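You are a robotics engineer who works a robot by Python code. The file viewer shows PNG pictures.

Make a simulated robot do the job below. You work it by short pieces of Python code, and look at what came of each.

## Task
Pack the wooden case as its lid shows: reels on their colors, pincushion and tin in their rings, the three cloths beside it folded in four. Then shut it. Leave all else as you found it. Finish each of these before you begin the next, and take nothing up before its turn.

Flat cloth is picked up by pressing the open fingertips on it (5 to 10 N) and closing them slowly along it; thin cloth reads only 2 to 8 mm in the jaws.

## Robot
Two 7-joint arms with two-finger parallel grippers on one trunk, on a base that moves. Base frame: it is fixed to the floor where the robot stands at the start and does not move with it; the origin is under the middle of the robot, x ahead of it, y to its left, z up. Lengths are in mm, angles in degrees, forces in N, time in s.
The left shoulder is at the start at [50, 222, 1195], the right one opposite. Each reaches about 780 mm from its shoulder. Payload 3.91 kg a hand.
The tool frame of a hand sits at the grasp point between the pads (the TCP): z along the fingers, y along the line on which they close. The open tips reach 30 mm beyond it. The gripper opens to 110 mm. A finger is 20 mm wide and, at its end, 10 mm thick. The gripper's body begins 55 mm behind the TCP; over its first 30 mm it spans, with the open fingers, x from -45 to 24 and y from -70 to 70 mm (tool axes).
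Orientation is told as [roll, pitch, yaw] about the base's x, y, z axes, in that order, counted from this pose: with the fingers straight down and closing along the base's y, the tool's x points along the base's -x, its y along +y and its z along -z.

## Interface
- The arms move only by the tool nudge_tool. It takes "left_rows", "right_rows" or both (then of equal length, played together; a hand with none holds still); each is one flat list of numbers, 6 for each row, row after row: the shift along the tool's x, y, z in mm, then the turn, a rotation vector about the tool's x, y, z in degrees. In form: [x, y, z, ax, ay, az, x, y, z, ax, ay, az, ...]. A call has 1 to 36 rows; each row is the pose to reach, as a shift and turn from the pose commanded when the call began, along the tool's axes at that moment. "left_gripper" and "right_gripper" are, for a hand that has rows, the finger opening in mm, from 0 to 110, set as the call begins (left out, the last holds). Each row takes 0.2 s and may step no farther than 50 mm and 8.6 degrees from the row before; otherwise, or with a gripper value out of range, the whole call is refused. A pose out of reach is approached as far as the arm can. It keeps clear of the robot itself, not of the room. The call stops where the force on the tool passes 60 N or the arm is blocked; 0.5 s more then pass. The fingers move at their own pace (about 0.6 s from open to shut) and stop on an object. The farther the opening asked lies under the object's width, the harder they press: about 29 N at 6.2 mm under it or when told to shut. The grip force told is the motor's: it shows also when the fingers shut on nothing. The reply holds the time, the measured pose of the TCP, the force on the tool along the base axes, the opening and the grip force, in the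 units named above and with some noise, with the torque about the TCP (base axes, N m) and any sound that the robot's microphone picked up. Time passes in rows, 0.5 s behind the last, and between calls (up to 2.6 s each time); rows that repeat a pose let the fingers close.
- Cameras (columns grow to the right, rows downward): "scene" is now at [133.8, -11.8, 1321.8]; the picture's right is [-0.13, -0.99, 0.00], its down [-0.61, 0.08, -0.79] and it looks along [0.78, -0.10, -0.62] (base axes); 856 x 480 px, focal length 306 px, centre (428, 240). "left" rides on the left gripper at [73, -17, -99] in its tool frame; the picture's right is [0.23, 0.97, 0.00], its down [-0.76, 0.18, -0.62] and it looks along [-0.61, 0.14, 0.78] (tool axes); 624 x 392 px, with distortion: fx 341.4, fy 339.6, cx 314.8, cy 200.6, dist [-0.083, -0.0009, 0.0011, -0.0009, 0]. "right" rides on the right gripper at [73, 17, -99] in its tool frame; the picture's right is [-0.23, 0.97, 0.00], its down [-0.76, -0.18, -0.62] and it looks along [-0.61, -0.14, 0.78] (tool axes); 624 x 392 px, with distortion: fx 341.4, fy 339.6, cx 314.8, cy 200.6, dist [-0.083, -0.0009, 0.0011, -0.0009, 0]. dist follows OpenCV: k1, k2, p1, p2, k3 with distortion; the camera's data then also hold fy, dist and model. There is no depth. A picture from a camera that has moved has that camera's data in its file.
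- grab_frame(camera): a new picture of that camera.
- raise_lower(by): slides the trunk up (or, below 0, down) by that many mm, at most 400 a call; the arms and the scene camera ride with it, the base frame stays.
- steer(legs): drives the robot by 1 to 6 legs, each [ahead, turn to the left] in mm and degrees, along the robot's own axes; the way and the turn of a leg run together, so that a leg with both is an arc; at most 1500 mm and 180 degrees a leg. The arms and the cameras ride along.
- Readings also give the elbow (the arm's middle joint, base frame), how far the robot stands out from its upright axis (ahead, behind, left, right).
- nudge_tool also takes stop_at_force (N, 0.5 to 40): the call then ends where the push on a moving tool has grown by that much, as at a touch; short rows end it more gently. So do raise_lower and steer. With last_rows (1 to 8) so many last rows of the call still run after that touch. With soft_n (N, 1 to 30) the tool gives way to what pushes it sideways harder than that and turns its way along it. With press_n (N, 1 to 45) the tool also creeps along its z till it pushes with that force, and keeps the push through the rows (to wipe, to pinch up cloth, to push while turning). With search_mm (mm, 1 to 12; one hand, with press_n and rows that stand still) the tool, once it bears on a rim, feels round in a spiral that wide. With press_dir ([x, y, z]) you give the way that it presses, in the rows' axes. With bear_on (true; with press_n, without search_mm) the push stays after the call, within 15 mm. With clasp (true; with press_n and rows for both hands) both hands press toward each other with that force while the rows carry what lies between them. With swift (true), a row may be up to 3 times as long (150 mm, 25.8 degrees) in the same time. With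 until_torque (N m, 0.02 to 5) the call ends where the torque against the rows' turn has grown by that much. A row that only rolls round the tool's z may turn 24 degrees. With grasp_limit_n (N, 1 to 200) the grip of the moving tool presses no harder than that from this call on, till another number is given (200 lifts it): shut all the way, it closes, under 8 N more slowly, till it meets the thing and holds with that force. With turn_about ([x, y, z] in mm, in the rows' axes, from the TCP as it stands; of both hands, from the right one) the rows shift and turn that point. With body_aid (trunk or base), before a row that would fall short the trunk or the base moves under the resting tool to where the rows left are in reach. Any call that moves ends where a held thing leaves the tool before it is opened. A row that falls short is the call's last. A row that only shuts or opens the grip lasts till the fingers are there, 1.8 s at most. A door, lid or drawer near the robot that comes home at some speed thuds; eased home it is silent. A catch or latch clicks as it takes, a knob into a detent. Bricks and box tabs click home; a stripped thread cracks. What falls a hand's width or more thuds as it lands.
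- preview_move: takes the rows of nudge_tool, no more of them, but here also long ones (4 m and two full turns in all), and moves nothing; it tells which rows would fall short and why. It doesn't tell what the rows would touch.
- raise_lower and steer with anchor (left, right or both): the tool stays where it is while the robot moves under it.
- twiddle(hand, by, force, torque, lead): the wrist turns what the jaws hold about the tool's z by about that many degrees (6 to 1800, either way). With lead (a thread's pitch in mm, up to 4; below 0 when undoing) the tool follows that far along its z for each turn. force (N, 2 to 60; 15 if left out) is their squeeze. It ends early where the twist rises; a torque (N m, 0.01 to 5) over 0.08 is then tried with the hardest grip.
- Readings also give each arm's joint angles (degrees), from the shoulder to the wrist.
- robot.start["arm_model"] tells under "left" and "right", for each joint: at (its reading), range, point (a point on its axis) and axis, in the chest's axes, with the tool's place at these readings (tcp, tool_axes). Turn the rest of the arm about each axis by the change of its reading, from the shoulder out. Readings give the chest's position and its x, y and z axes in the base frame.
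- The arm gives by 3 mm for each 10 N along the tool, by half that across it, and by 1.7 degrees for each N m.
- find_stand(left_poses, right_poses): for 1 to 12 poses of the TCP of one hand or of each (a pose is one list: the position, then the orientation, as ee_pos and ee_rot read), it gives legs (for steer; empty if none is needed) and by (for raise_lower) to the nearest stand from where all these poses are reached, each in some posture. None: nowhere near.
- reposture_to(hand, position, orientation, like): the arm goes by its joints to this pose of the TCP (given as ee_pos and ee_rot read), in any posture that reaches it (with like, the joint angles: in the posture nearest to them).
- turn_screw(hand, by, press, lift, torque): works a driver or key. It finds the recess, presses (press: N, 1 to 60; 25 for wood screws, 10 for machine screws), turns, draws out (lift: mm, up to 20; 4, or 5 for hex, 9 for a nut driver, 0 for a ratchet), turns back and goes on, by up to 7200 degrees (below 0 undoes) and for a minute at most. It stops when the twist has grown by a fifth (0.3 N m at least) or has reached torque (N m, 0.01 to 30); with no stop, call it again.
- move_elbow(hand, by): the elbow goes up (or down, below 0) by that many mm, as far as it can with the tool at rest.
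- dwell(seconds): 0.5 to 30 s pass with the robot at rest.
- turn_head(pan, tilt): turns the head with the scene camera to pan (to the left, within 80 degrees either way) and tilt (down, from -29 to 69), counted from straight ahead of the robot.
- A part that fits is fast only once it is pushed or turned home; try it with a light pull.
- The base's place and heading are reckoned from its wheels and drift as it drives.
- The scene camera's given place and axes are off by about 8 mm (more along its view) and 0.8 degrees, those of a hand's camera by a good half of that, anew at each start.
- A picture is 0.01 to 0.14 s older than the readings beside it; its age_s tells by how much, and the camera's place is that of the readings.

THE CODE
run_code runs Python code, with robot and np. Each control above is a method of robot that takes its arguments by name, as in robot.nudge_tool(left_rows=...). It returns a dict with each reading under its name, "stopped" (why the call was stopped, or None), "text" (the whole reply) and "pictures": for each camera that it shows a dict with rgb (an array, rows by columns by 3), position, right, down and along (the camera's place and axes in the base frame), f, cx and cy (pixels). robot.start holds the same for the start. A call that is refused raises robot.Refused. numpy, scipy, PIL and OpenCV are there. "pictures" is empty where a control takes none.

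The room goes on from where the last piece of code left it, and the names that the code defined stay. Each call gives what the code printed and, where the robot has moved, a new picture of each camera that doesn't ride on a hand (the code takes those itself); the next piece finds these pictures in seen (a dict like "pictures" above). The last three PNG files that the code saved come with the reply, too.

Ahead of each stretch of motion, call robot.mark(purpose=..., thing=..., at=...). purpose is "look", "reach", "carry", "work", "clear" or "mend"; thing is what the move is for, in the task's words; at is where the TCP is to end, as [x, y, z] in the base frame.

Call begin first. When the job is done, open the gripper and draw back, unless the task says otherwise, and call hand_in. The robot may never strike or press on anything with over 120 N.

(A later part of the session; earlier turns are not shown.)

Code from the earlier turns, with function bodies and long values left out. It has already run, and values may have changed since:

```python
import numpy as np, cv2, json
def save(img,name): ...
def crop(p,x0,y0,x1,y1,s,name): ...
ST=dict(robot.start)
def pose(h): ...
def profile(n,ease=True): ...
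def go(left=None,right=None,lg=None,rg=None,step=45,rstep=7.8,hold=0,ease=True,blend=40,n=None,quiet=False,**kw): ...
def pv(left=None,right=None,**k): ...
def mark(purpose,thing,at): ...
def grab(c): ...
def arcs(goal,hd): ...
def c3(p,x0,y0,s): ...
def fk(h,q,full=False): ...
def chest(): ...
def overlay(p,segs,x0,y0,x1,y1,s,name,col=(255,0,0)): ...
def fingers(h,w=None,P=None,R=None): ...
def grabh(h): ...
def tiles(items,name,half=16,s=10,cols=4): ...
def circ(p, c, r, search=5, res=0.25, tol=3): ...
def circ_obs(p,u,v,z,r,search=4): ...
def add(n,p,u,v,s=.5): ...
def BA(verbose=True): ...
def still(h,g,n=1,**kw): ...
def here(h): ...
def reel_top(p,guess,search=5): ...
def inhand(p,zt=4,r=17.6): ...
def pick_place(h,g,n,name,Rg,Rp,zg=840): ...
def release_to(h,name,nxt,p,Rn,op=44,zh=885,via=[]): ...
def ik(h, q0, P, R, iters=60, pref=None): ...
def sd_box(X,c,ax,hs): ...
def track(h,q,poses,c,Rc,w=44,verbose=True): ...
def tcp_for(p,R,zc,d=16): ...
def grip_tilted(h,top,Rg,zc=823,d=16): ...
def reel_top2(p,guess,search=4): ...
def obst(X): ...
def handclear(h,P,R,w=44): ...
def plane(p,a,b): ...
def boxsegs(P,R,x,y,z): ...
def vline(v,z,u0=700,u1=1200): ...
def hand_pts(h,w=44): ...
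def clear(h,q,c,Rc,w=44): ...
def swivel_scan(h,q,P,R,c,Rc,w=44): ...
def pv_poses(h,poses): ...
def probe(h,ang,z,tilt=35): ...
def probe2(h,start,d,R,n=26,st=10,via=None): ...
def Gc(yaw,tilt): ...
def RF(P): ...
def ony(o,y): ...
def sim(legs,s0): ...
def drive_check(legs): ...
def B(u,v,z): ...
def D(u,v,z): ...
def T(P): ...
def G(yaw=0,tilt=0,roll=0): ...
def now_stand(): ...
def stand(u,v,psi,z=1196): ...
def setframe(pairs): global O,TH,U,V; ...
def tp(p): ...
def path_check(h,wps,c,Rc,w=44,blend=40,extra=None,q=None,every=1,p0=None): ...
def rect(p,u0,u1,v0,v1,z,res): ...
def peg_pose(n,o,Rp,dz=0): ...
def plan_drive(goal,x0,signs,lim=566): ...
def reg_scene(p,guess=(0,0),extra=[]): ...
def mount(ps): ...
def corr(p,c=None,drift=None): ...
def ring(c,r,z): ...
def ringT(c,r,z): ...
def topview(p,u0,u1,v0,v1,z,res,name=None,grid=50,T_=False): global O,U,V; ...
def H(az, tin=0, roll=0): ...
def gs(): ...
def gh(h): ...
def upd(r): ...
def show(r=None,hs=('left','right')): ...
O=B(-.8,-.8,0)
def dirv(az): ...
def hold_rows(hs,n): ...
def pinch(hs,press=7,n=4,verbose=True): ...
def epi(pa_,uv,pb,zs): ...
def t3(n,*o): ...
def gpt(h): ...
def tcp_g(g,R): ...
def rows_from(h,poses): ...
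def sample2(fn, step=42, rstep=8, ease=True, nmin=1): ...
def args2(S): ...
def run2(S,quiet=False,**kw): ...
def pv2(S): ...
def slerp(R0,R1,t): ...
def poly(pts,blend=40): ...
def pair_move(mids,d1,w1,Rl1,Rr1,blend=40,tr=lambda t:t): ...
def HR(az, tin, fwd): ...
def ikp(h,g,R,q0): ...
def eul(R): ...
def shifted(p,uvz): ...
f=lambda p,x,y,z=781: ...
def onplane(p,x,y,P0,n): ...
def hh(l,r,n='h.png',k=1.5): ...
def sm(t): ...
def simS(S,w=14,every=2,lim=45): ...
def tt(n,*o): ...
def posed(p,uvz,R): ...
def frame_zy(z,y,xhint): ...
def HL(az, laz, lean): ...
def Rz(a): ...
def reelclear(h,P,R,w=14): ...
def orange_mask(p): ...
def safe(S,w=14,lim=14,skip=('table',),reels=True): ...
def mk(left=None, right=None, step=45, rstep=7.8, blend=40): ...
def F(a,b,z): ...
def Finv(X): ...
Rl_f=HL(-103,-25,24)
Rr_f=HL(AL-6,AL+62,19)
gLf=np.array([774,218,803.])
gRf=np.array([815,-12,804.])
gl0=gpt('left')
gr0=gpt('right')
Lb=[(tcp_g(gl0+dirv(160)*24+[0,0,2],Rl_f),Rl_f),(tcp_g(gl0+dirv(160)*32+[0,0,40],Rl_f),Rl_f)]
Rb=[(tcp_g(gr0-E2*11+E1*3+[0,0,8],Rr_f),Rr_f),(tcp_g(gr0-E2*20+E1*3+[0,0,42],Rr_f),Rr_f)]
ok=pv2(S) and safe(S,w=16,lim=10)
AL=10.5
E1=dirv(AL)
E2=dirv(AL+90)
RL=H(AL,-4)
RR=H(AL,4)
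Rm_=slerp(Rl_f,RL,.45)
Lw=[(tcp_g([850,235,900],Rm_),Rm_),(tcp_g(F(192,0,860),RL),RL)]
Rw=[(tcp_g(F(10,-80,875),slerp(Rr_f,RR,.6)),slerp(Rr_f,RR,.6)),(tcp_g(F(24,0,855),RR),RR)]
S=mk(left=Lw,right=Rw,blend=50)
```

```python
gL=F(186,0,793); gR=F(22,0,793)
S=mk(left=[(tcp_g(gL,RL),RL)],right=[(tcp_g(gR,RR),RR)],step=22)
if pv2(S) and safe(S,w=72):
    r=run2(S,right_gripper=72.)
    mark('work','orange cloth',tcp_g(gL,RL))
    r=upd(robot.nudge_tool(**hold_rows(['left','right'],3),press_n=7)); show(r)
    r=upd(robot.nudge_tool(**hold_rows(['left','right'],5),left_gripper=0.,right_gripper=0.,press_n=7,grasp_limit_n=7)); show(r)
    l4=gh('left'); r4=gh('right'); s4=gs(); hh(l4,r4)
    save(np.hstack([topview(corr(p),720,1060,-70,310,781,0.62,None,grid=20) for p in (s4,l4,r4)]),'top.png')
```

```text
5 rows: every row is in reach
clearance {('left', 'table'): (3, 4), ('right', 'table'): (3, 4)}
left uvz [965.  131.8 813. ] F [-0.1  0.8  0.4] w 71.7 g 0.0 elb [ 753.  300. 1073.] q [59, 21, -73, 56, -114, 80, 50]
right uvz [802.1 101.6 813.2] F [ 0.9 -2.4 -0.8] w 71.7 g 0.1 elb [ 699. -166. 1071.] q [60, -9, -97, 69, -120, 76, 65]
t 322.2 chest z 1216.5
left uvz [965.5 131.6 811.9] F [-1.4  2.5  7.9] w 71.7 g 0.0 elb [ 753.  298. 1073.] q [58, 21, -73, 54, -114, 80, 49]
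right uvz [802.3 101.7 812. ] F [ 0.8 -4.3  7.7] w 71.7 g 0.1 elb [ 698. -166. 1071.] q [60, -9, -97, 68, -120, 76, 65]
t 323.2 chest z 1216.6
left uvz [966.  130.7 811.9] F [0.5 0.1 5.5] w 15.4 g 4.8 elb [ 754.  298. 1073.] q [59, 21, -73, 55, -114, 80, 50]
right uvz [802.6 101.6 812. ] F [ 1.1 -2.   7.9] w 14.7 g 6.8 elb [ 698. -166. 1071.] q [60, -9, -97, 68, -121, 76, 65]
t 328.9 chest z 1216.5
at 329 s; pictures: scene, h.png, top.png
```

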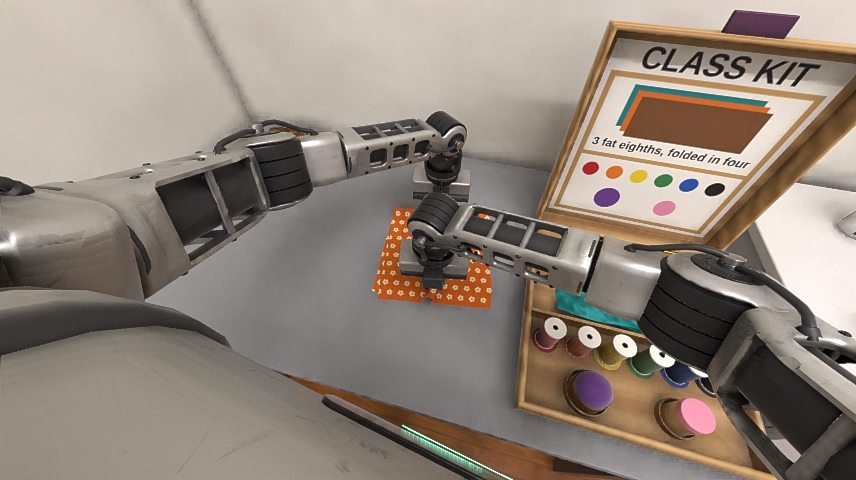

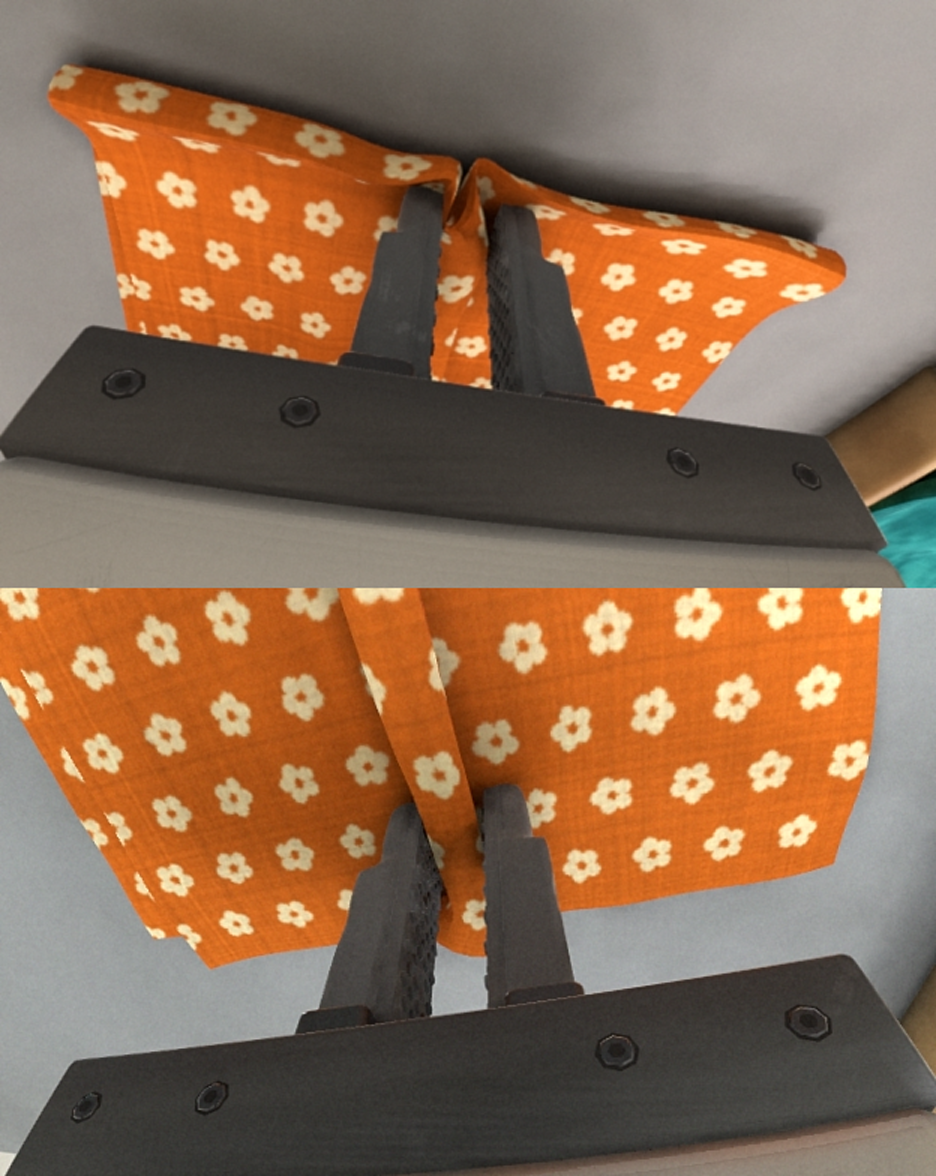

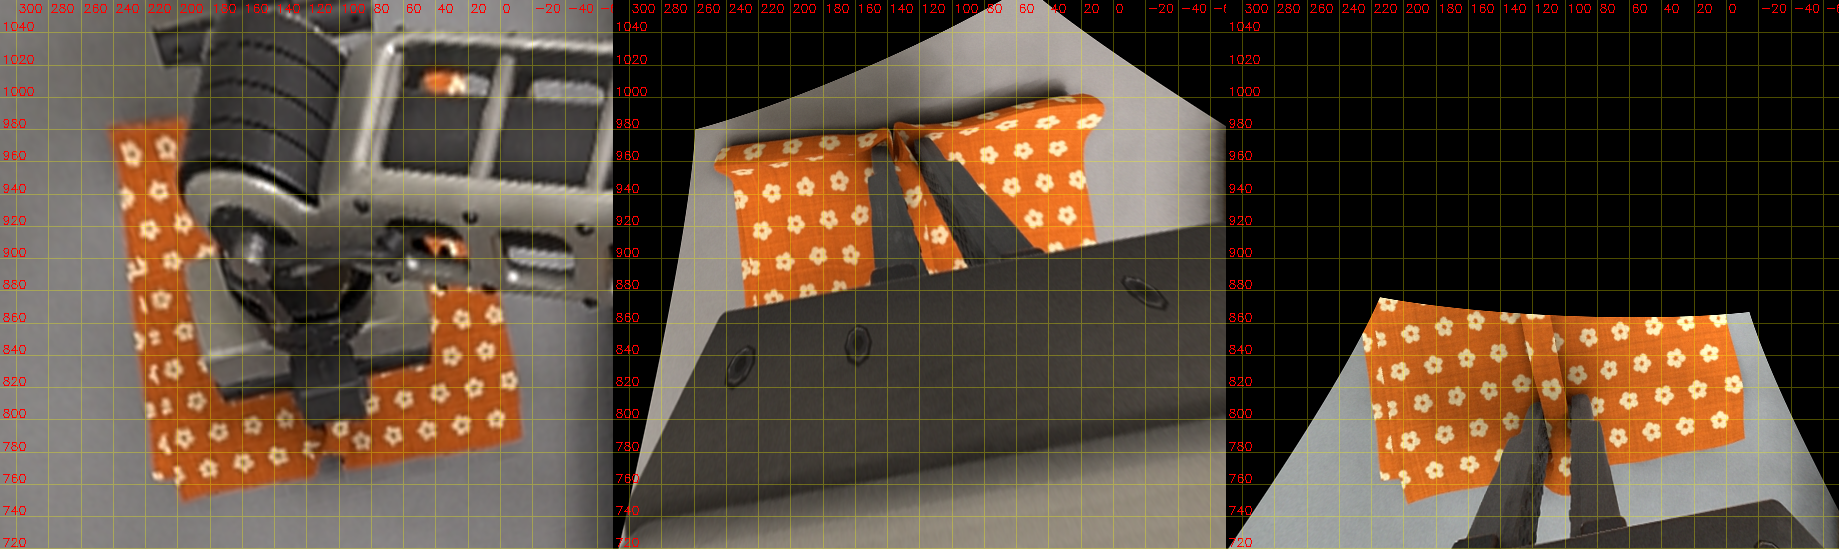

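```python
r=upd(robot.nudge_tool(**hold_rows(['left','right'],3),left_gripper=0.,right_gripper=0.,grasp_limit_n=15)); show(r)
d0=gpt('left')-gpt('right'); m0=(gpt('left')+gpt('right'))/2; w0=np.linalg.norm(d0); print(w0)
fn=pair_move([m0+[0,0,25],m0+[-12,0,135]],d0,w0+1.5,RL,RR,blend=10)
S=sample2(fn,step=24)
if pv2(S) and safe(S):
    r=run2(S); l4=gh('left'); r4=gh('right'); s4=gs(); hh(l4,r4); crop(s4,330,170,530,380,5,'s.png')
```

```text
left uvz [966.2 130.5 811.9] F [-0.6  0.3  8.8] w 14.1 g 14.2 elb [ 754.  298. 1073.] q [59, 21, -73, 54, -114, 80, 50]
right uvz [802.7 101.7 812. ] F [ 1.4 -2.1  7.1] w 14.1 g 12.2 elb [ 699. -165. 1071.] q [60, -9, -97, 68, -120, 76, 64]
t 329.7 chest z 1216.5
163.25089285640408
7 rows: every row is in reach
clearance {('left', 'table'): (15, 0), ('right', 'table'): (15, 0)}
left uvz [954.1 132.3 942.8] F [ 0.5  0.6 -2.2] w 13.8 g 13.1 elb [ 764.  338. 1121.] q [68, 29, -69, 75, -108, 96, 60]
right uvz [788.8 101.2 943.9] F [ 2.5  0.5 -0.3] w 13.8 g 14.0 elb [ 725. -186. 1127.] q [72, -6, -88, 86, -112, 91, 73]
t 331.5 chest z 1216.5
at 332 s; pictures: scene, h.png, s.png
```

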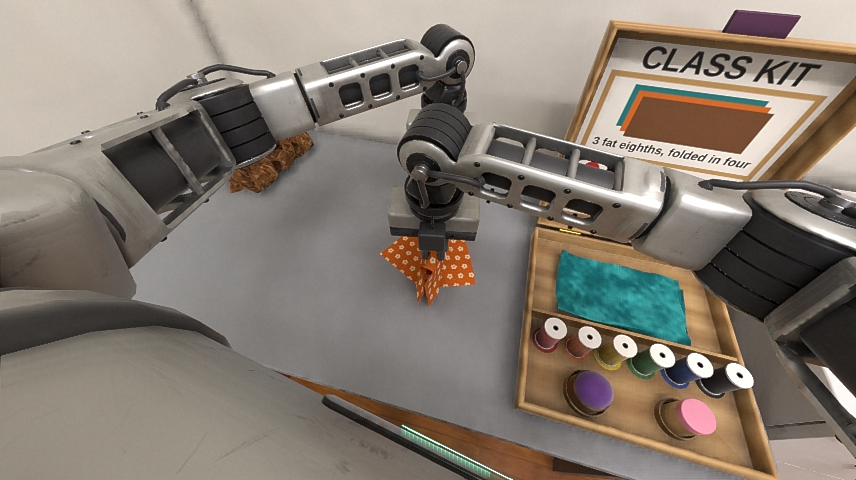

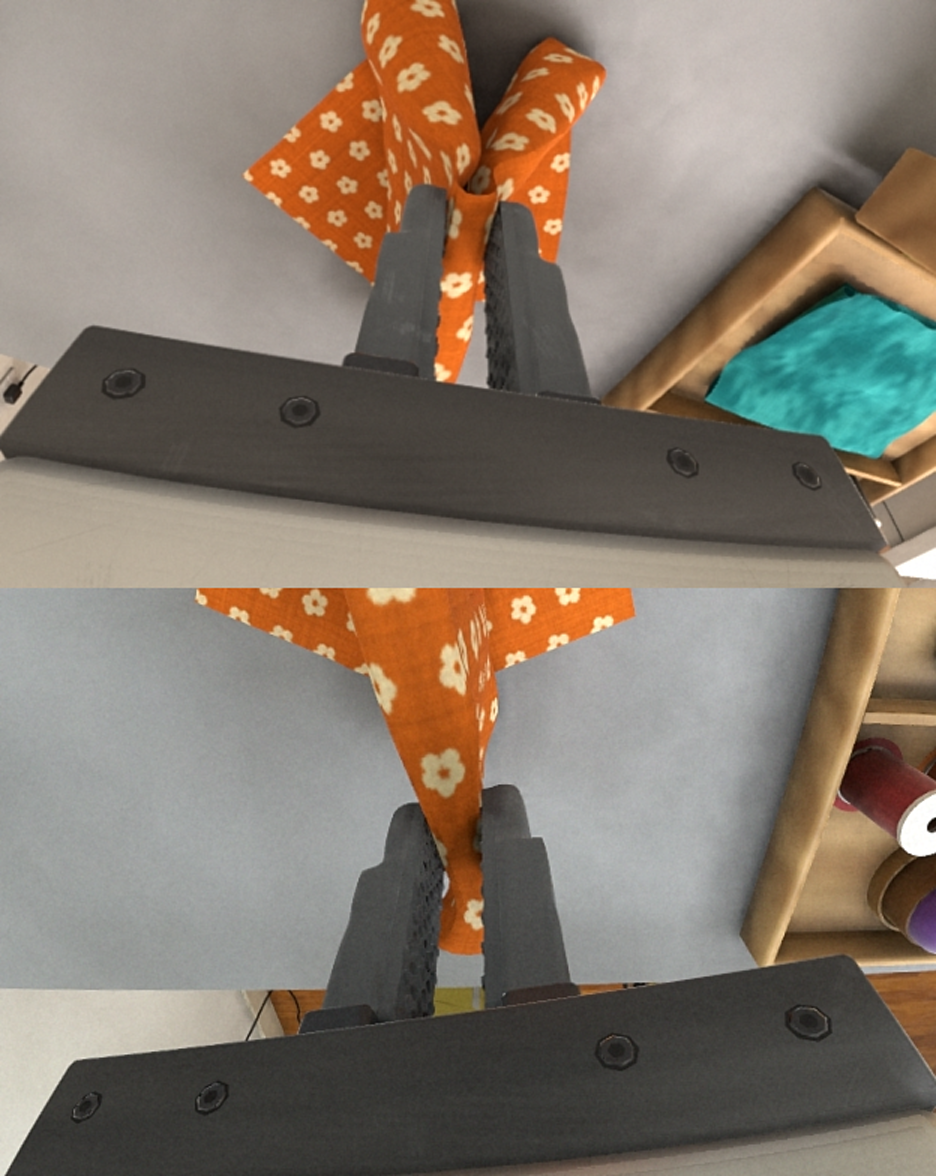

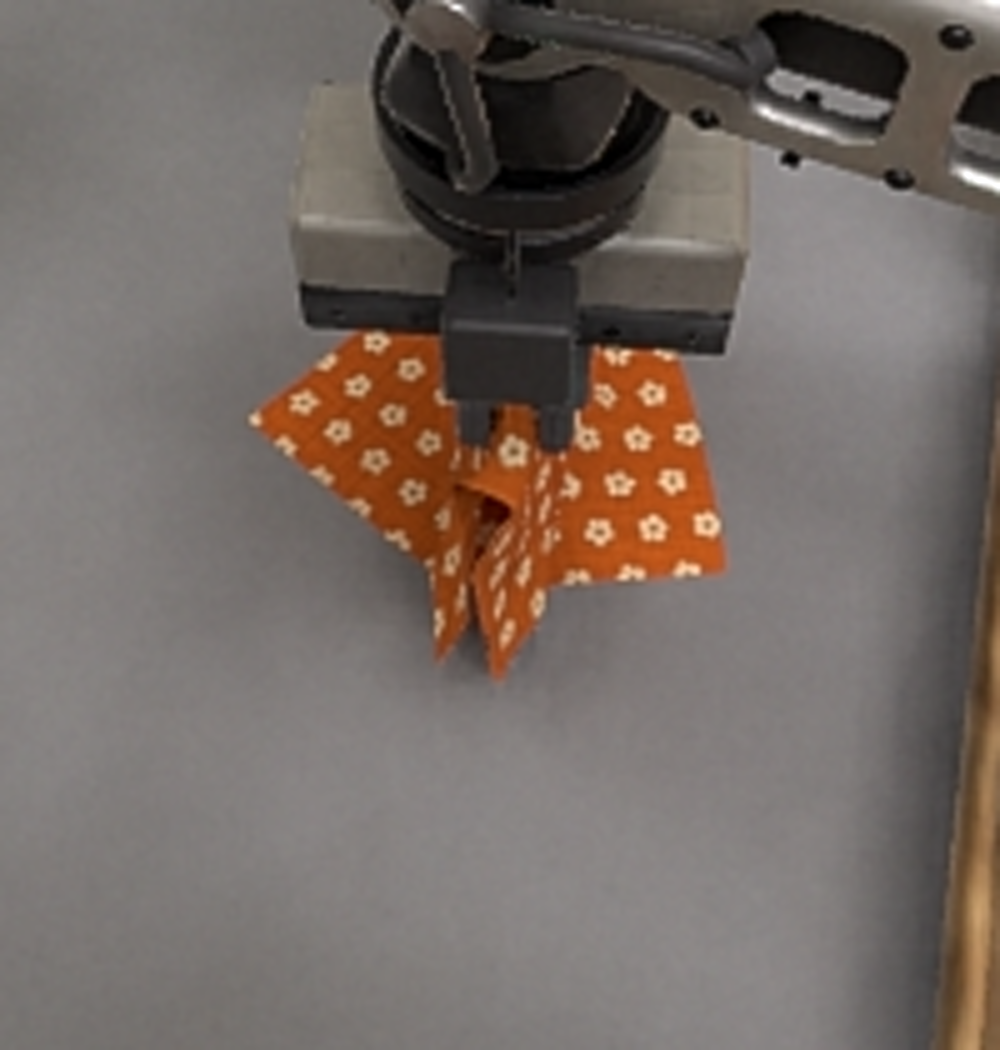

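```python
mark('mend','orange cloth',tcp_g([825,40,1225],HL(-52,72,35)))
Rr2=HL(-52,72,35); Rl3=H(-68,88)
R2w=[(tcp_g([800,85,1060],slerp(RR,Rr2,.35)),slerp(RR,Rr2,.35)),(tcp_g([825,40,1225],Rr2),Rr2)]
L2w=[(tcp_g([955,200,1000],slerp(RL,Rl3,.2)),slerp(RL,Rl3,.2)),(tcp_g([880,290,1060],slerp(RL,Rl3,.6)),slerp(RL,Rl3,.6)),(B(780,275,1110),Rl3)]
S=mk(left=L2w,right=R2w,step=34,blend=50)
if pv2(S) and safe(S,w=50):
    r=upd(robot.nudge_tool(right_rows=[0.]*6,right_gripper=0.,grasp_limit_n=200)); show(r,['right'])
    S=mk(left=L2w,right=R2w,step=34,blend=50)
    r=run2(S,left_gripper=44.)
    l4=gh('left'); r4=gh('right'); s4=gs(); hh(l4,r4)
```

```text
17 rows: every row is in reach
clearance {}
right uvz [789.  101.  943.9] F [ 2.5  0.4 -0.1] w 12.5 g 27.5 elb [ 725. -186. 1127.] q [72, -6, -88, 86, -112, 91, 73]
t 332.4 chest z 1216.5
left uvz [ 781.   276.5 1109.8] F [ 1.4  5.  -0.1] w 43.8 g 0.0 elb [ 454.  537. 1221.] q [83, 110, -107, 123, 6, 48, -116]
right uvz [ 821.    30.5 1241.8] F [ 1.5  0.8 -0.4] w 2.2 g 10.4 elb [ 727. -280. 1205.] q [85, 11, -48, 99, -93, 97, 129]
t 336.4 chest z 1216.6
at 336 s; pictures: scene, h.png
```

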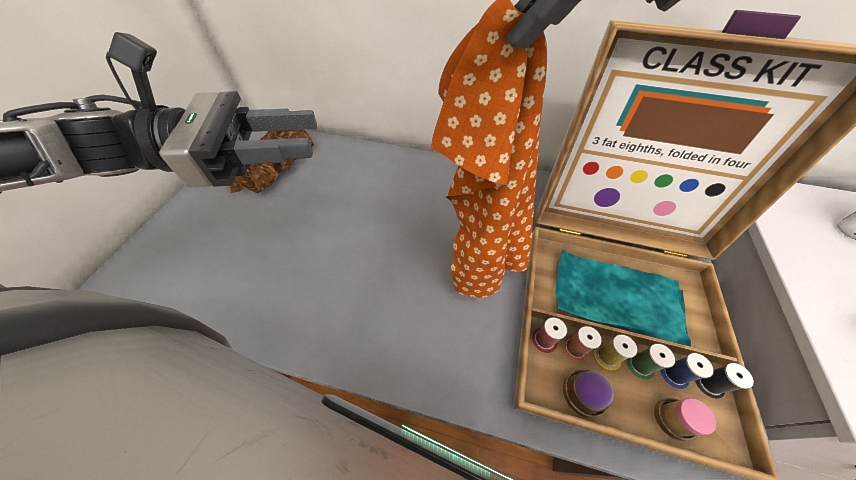

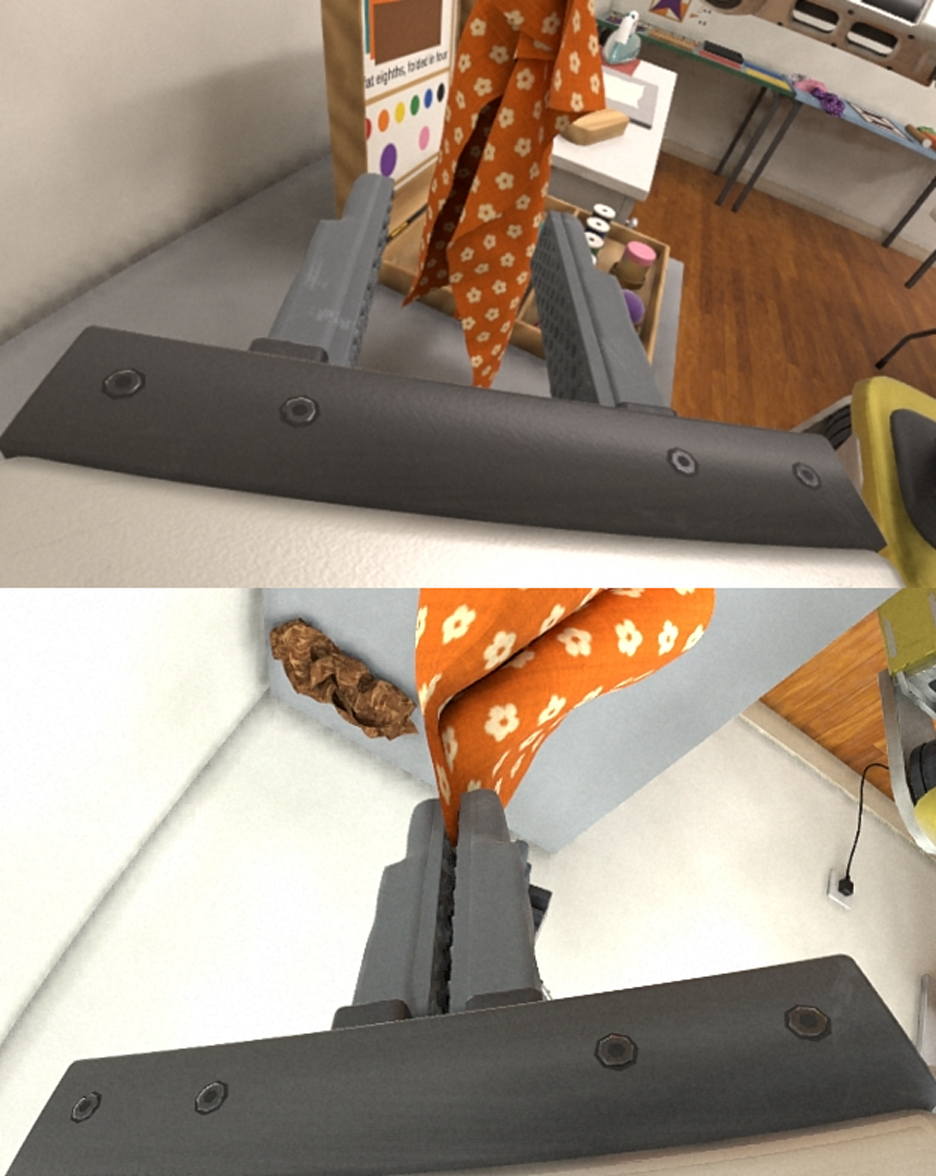

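```python
l4=gh('left'); s4=gs(); crop(l4,250,0,450,270,4.5,'l.png'); crop(s4,410,0,570,310,4.5,'s.png')
```

```text
at 339 s; pictures: l.png, s.png
```

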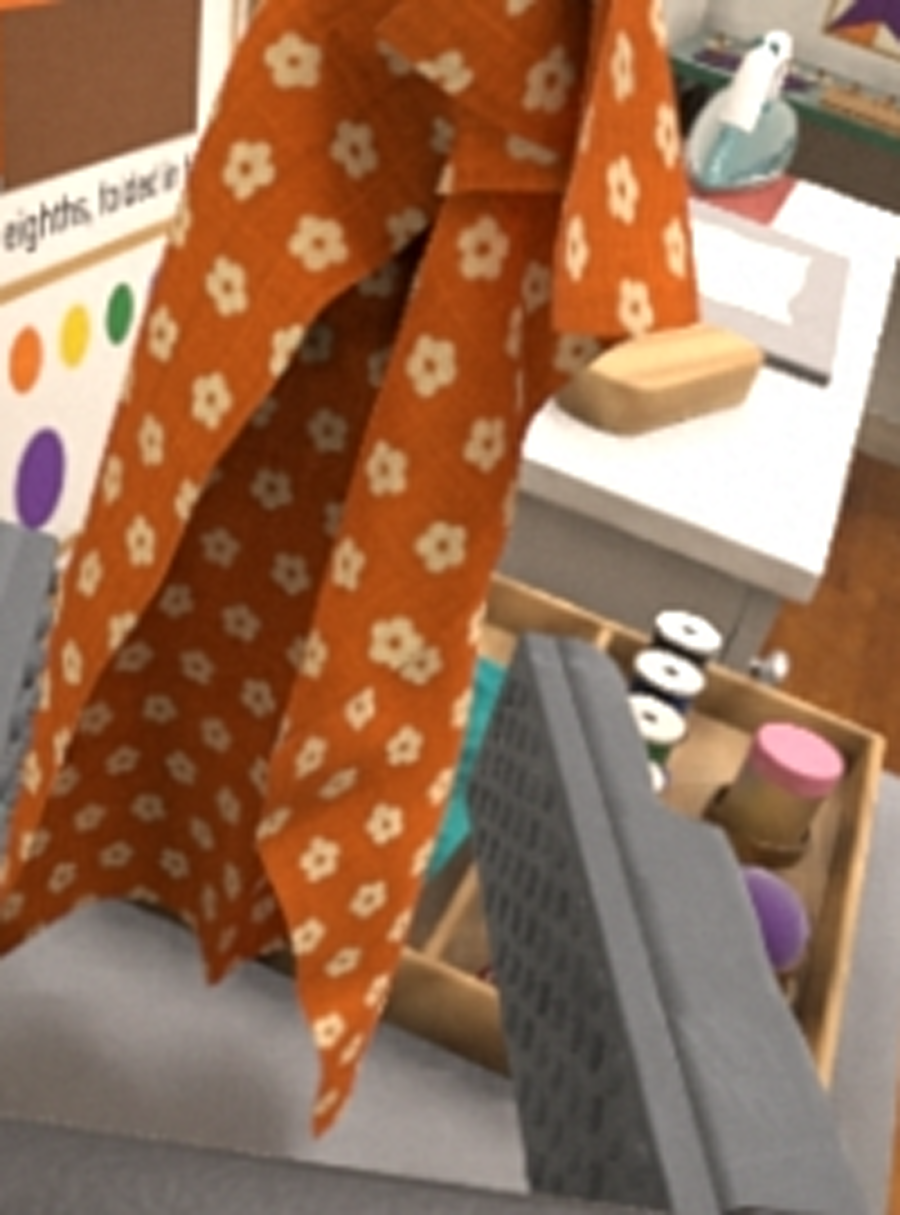

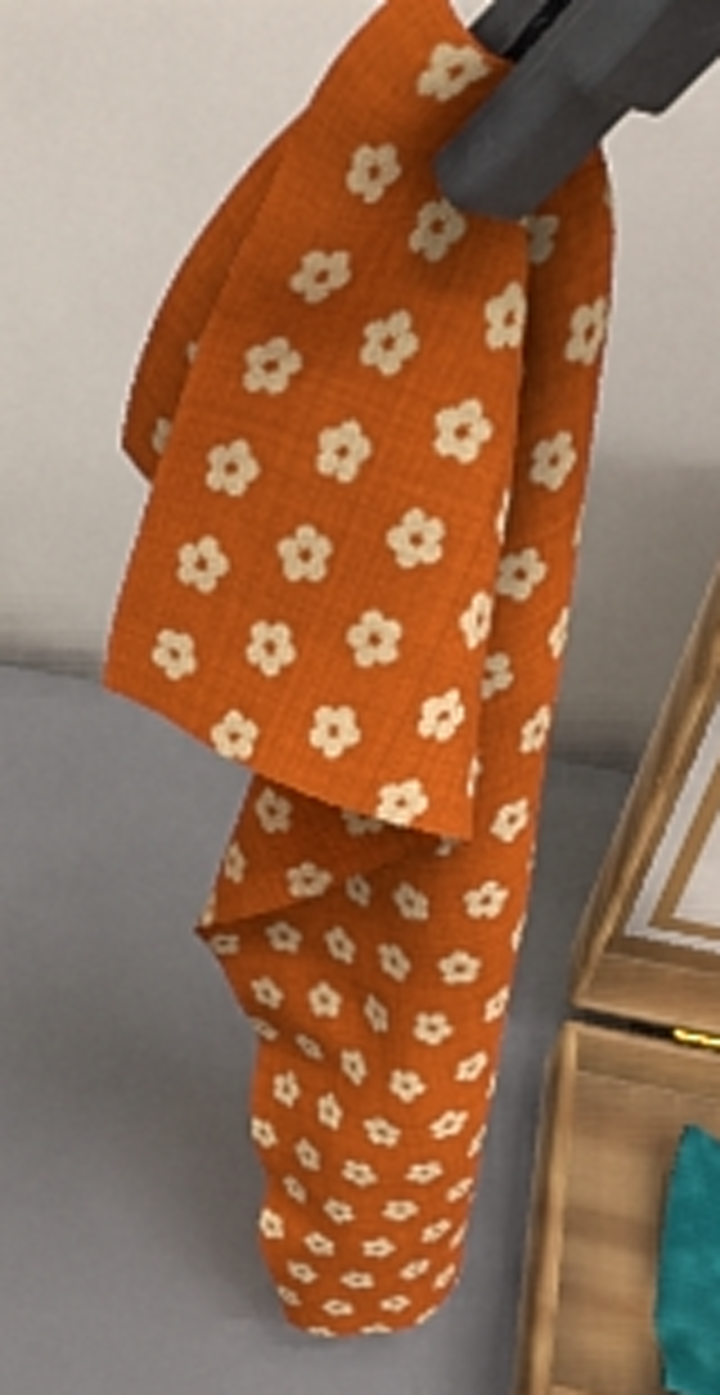

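```python
L=c3(corr(l4),250,0,4.5); Sx=c3(corr(s4),410,0,4.5)
Wc=tt('corner',L(555,330),Sx(105,688)); C2=tt('other corner',L(378,35),Sx(122,447))
a=tt('a',L(574,248),Sx(174,653)); b=tt('b',L(633,305),Sx(233,735)); c_=tt('c',L(621,190),Sx(270,648)); d_=tt('d',L(622,65),Sx(305,553)); e_=tt('e',L(697,322),Sx(470,840)); f_=tt('f',L(678,247),Sx(334,730))
print(gpt('right'),np.linalg.norm(Wc-gpt('right')))
Pts=np.array([Wc,a,b,c_,f_]); m_=Pts.mean(0); n_=np.linalg.svd(Pts-m_)[2][2]; print(n_.round(2),((Pts-m_)@n_).round(1))
```

```text
corner [ 798.2  106.  1105.9] [0.0, 0.0]
other corner [ 839.8  113.3 1143. ] [0.2, 0.2]
a [ 802.2   90.3 1116.2] [0.1, 0.1]
b [ 790.5   72.6 1105.5] [0.2, 0.2]
c [ 800.7   67.8 1123.4] [0.0, 0.0]
d [ 808.6   63.7 1143.3] [0.1, 0.1]
e [ 782.7   13.6 1092.1] [1.1, 1.1]
f [ 788.7   49.5 1113.2] [0.1, 0.1]
[ 824.6   41.3 1225.4] 138.37178698667006
[-0.8  0.2  0.6] [ 0.5 -0.4 -0.5  0.1  0.4]
at 339 s; pictures: none, as the robot has not moved
```

```python
n1=n_*np.sign(n_[2]); e_l=(b-Wc)*0+np.array([-.13,-.98,-.13]); e_l-=n1*(e_l@n1); e_l/=np.linalg.norm(e_l); e_s=np.cross(n1,e_l); e_s*=np.sign(e_s[2]); print(n1.round(2),e_l.round(2),e_s.round(2))
gW=Wc+e_l*17+e_s*13
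zt=e_l*np.cos(np.radians(18))+e_s*np.sin(np.radians(18)); nn=n1.copy(); nn[2]*=.7
RG=frame_zy(zt,nn,(0,0,1)); z_=T(O+RG[:,2]); print(gW.round(),z_.round(2))
c,Rc=chest(); print(ikp('left',gW,RG,np.array(ST['left_joint angles'])))
pv(left=[(tcp_g(gW-z_*65,RG),RG),(tcp_g(gW,RG),RG)])
S=mk(left=[(tcp_g(gW-z_*65,RG),RG)],step=35)
if pv2(S) and safe(S,w=44):
    mark('reach','orange cloth',tcp_g(gW,RG)); r=run2(S,left_gripper=36.)
    l4=gh('left'); s4=gs(); crop(l4,200,0,440,240,4.5,'l.png'); crop(s4,370,50,530,210,6,'s.png')
```

```text
[-0.8  0.2  0.6] [-0.3 -1.  -0. ] [ 0.5 -0.2  0.8]
[ 800.   87. 1116.] [-0.1 -1.   0.2]
(array([  79.9,   68.7, -107.8,  112.6,   23.2,   54.1, -106.1]), np.float64(0.00019681134939557798), array([ 654.7,  494.4, 1188.5]), {})
every row is in reach
7 rows: every row is in reach
clearance {}
left uvz [ 807.9  169.2 1097.2] F [-1.1  4.7 -0.8] w 35.8 g 0.1 elb [ 629.  510. 1195.] q [81, 74, -112, 106, 19, 66, -103]
t 342.2 chest z 1216.8
at 342 s; pictures: scene, l.png, s.png
```

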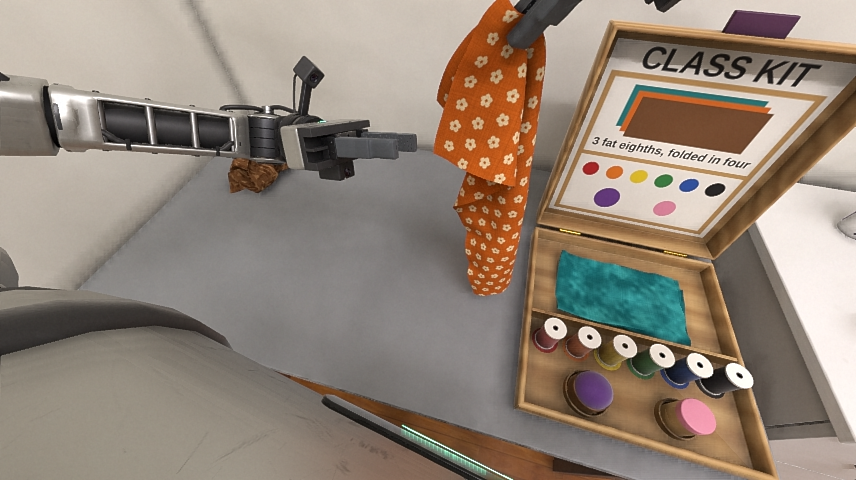

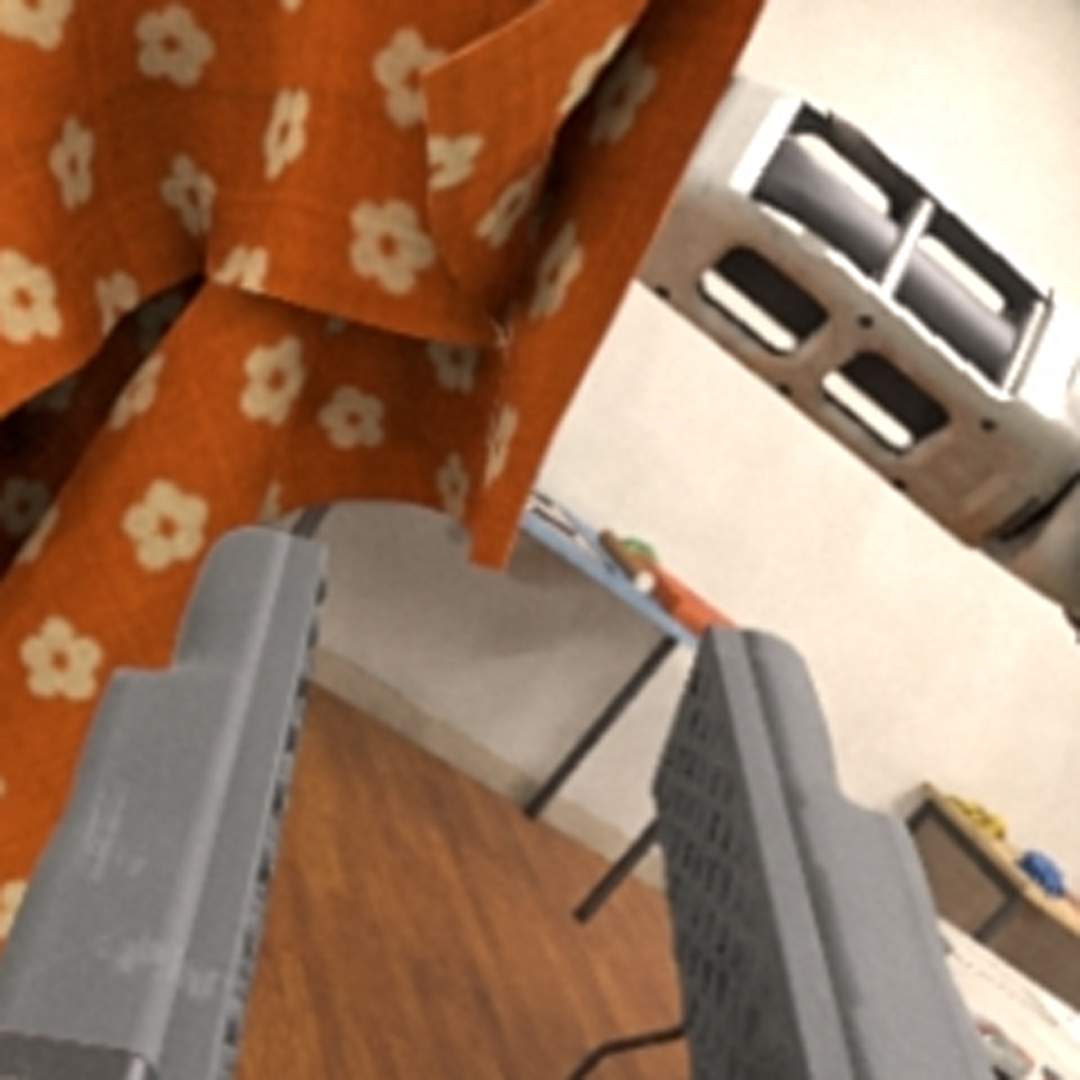

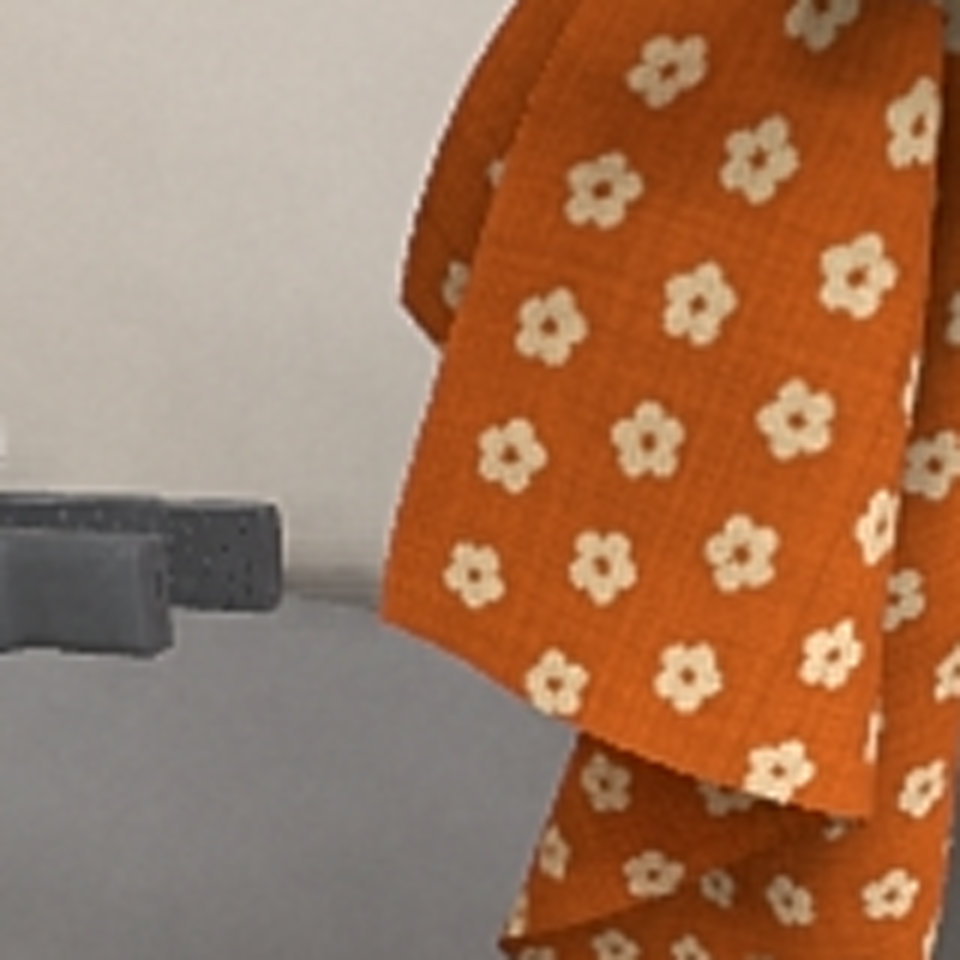

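```python
L=c3(corr(l4),200,0,4.5); Sx=c3(corr(s4),370,50,6)
Wc=tt('corner',L(502,572),Sx(382,618)); a=tt('a',L(500,445),Sx(474,573))
P,R=pose('left'); kc=R.T@(B(*Wc)-P); ka=R.T@(B(*a)-P); print(kc.round(1),ka.round(1))
Pg=P+R@np.array([ka[0]-1,(ka[1]+kc[1])/2,ka[2]+1-20])
if np.linalg.norm(ka-[0,0,85])<20:
    r=go(left=[(Pg,R)],step=26,quiet=True); l3=gh('left')
    r=upd(robot.nudge_tool(left_rows=[0.]*12,left_gripper=0.,grasp_limit_n=15)); show(r)
    l4=gh('left'); hh(l3,l4); s4=gs(); crop(s4,370,50,530,210,6,'s.png')
```

```text
corner [ 797.1  105.5 1106.5] [0.3, 0.3]
a [ 801.1   89.8 1116.8] [0.1, 0.1]
[-6.4  1.3 64.9] [ 2.1 -0.8 82. ]
left uvz [ 802.2  108.7 1111.9] F [-2.2  7.5 -1.3] w 1.6 g 14.8 elb [ 654.  495. 1189.] q [80, 69, -108, 112, 23, 55, -106]
right uvz [ 821.3   30.4 1241.3] F [ 1.8  0.2 -0.2] w 2.2 g 9.9 elb [ 727. -280. 1205.] q [85, 11, -48, 99, -93, 97, 129]
t 345.6 chest z 1216.8
at 346 s; pictures: scene, h.png, s.png
```

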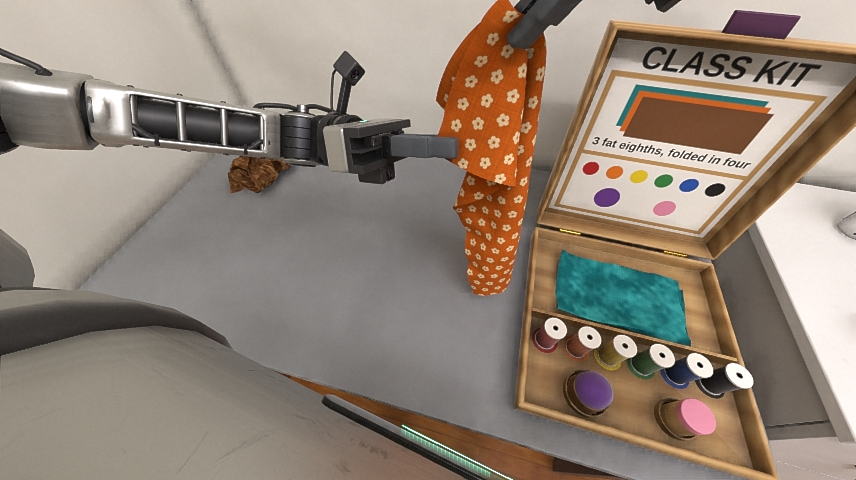

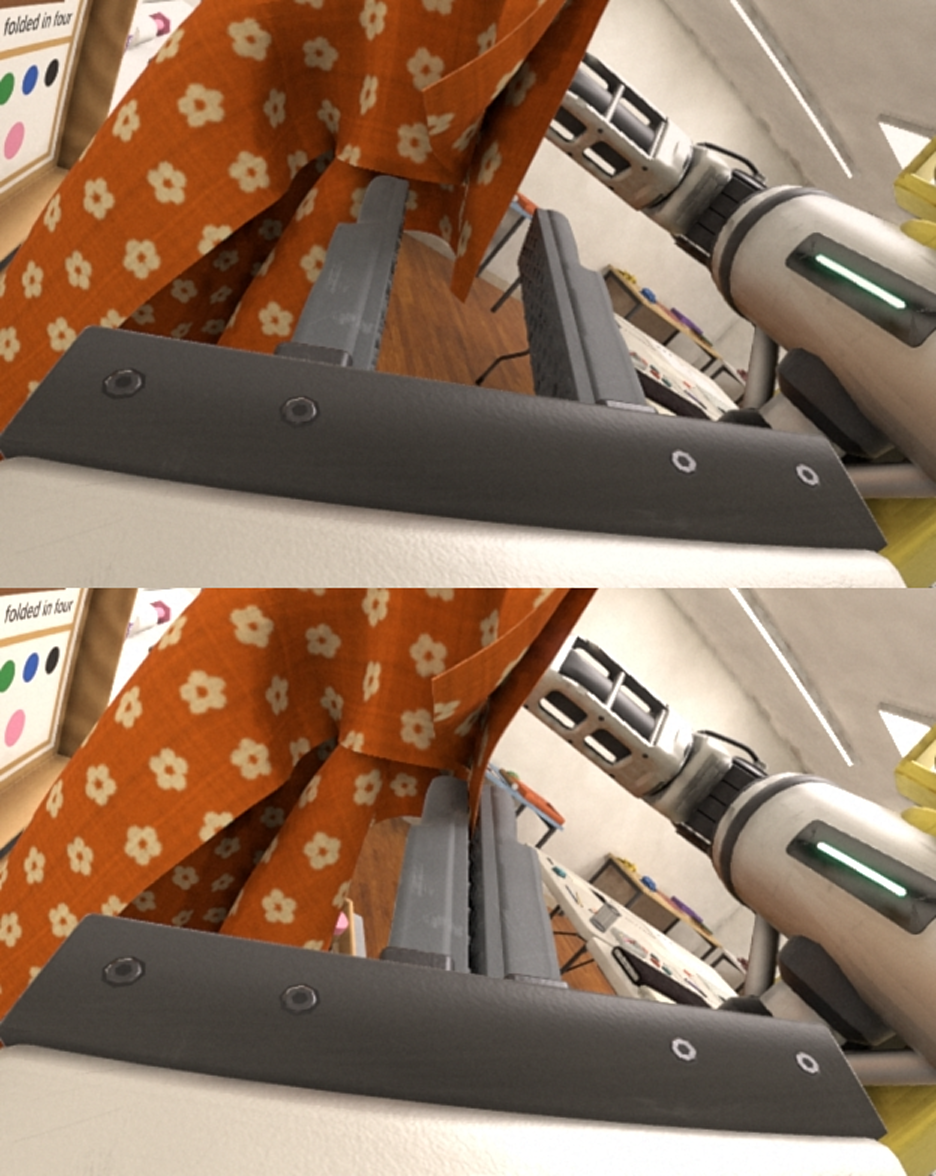

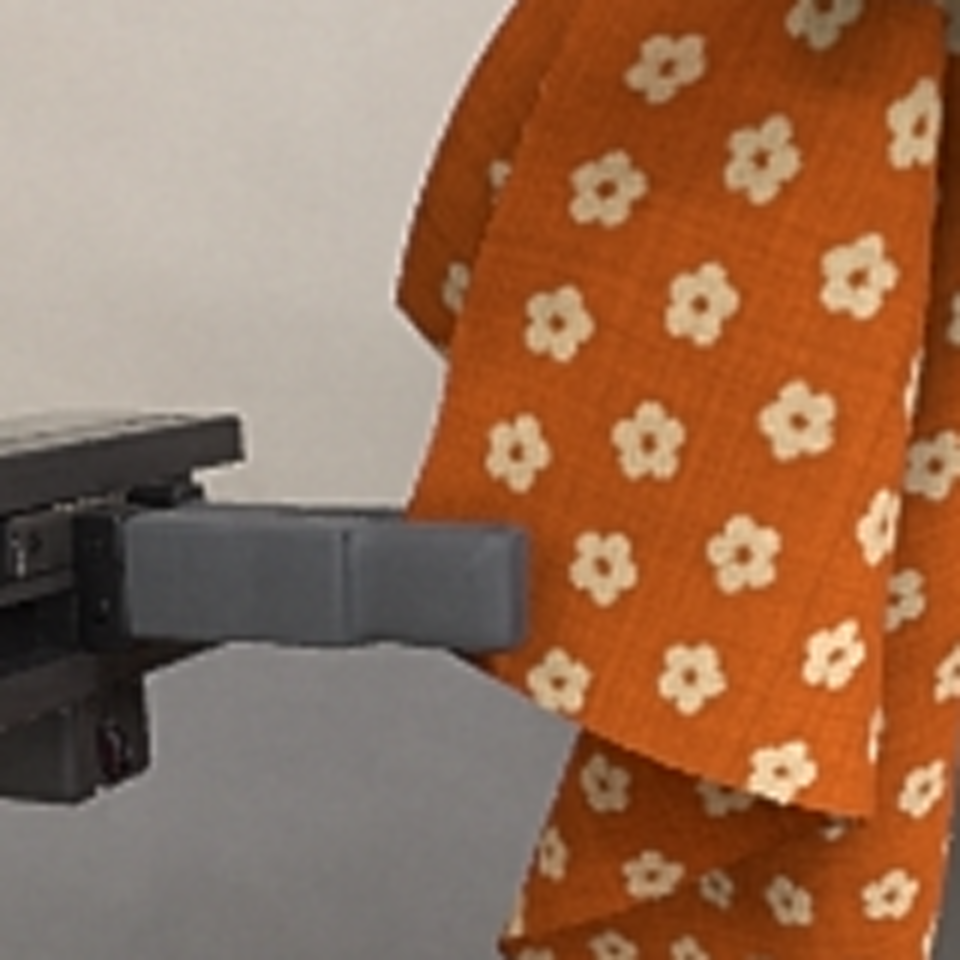

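```python
Rl2=HL(-88,-72,36); Rl1=slerp(pose('left')[1],Rl2,.45)
Rr1=HL(-28,72,42); Rr3=H(72,90)
L1w=[(tcp_g([812,150,1205],Rl1),Rl1)]; R1w=[(tcp_g([822,28,1205],Rr1),Rr1)]
L2w=[(tcp_g([835,225,1280],Rl2),Rl2)]; R2w=[(tcp_g([805,-35,1150],HL(20,72,62)),HL(20,72,62)),(B(780,-65,1100),Rr3)]
S=mk(left=L1w+L2w,right=R1w+R2w,step=32,blend=30)
if pv2(S) and safe(S,w=44):
    mark('mend','orange cloth',L2w[-1][0])
    r=go(left=L1w,right=R1w,step=32)
    r=go(left=L2w,right=R2w,rg=44,step=30,blend=40)
    l4=gh('left'); r4=gh('right'); s4=gs(); hh(l4,r4)
```

```text
19 rows: every row is in reach
clearance {}
left uvz [ 813.5  168.9 1210.7] F [-0.8 -0.8 -3.3] w 1.9 g 14.6 elb [ 596.  523. 1237.] q [112, 82, -103, 116, -21, 57, -55]
right uvz [ 817.4   16.8 1220.5] F [ 0.5  3.1 -0.3] w 2.6 g 11.3 elb [ 713. -310. 1167.] q [77, 17, -45, 107, -94, 90, 104]
t 347.4 chest z 1216.8
left uvz [ 831.5  237.6 1296.3] F [ 0.2  2.4 -0.7] w 1.6 g 14.1 elb [ 613.  505. 1295.] q [136, 72, -98, 104, -50, 88, -39]
right uvz [ 780.1  -67.4 1099.9] F [ 2.1  2.8 -0.9] w 44.2 g 0.1 elb [ 491. -379.  984.] q [13, 37, -21, 125, -75, 46, -51]
t 350.9 chest z 1216.4
at 351 s; pictures: scene, h.png
```

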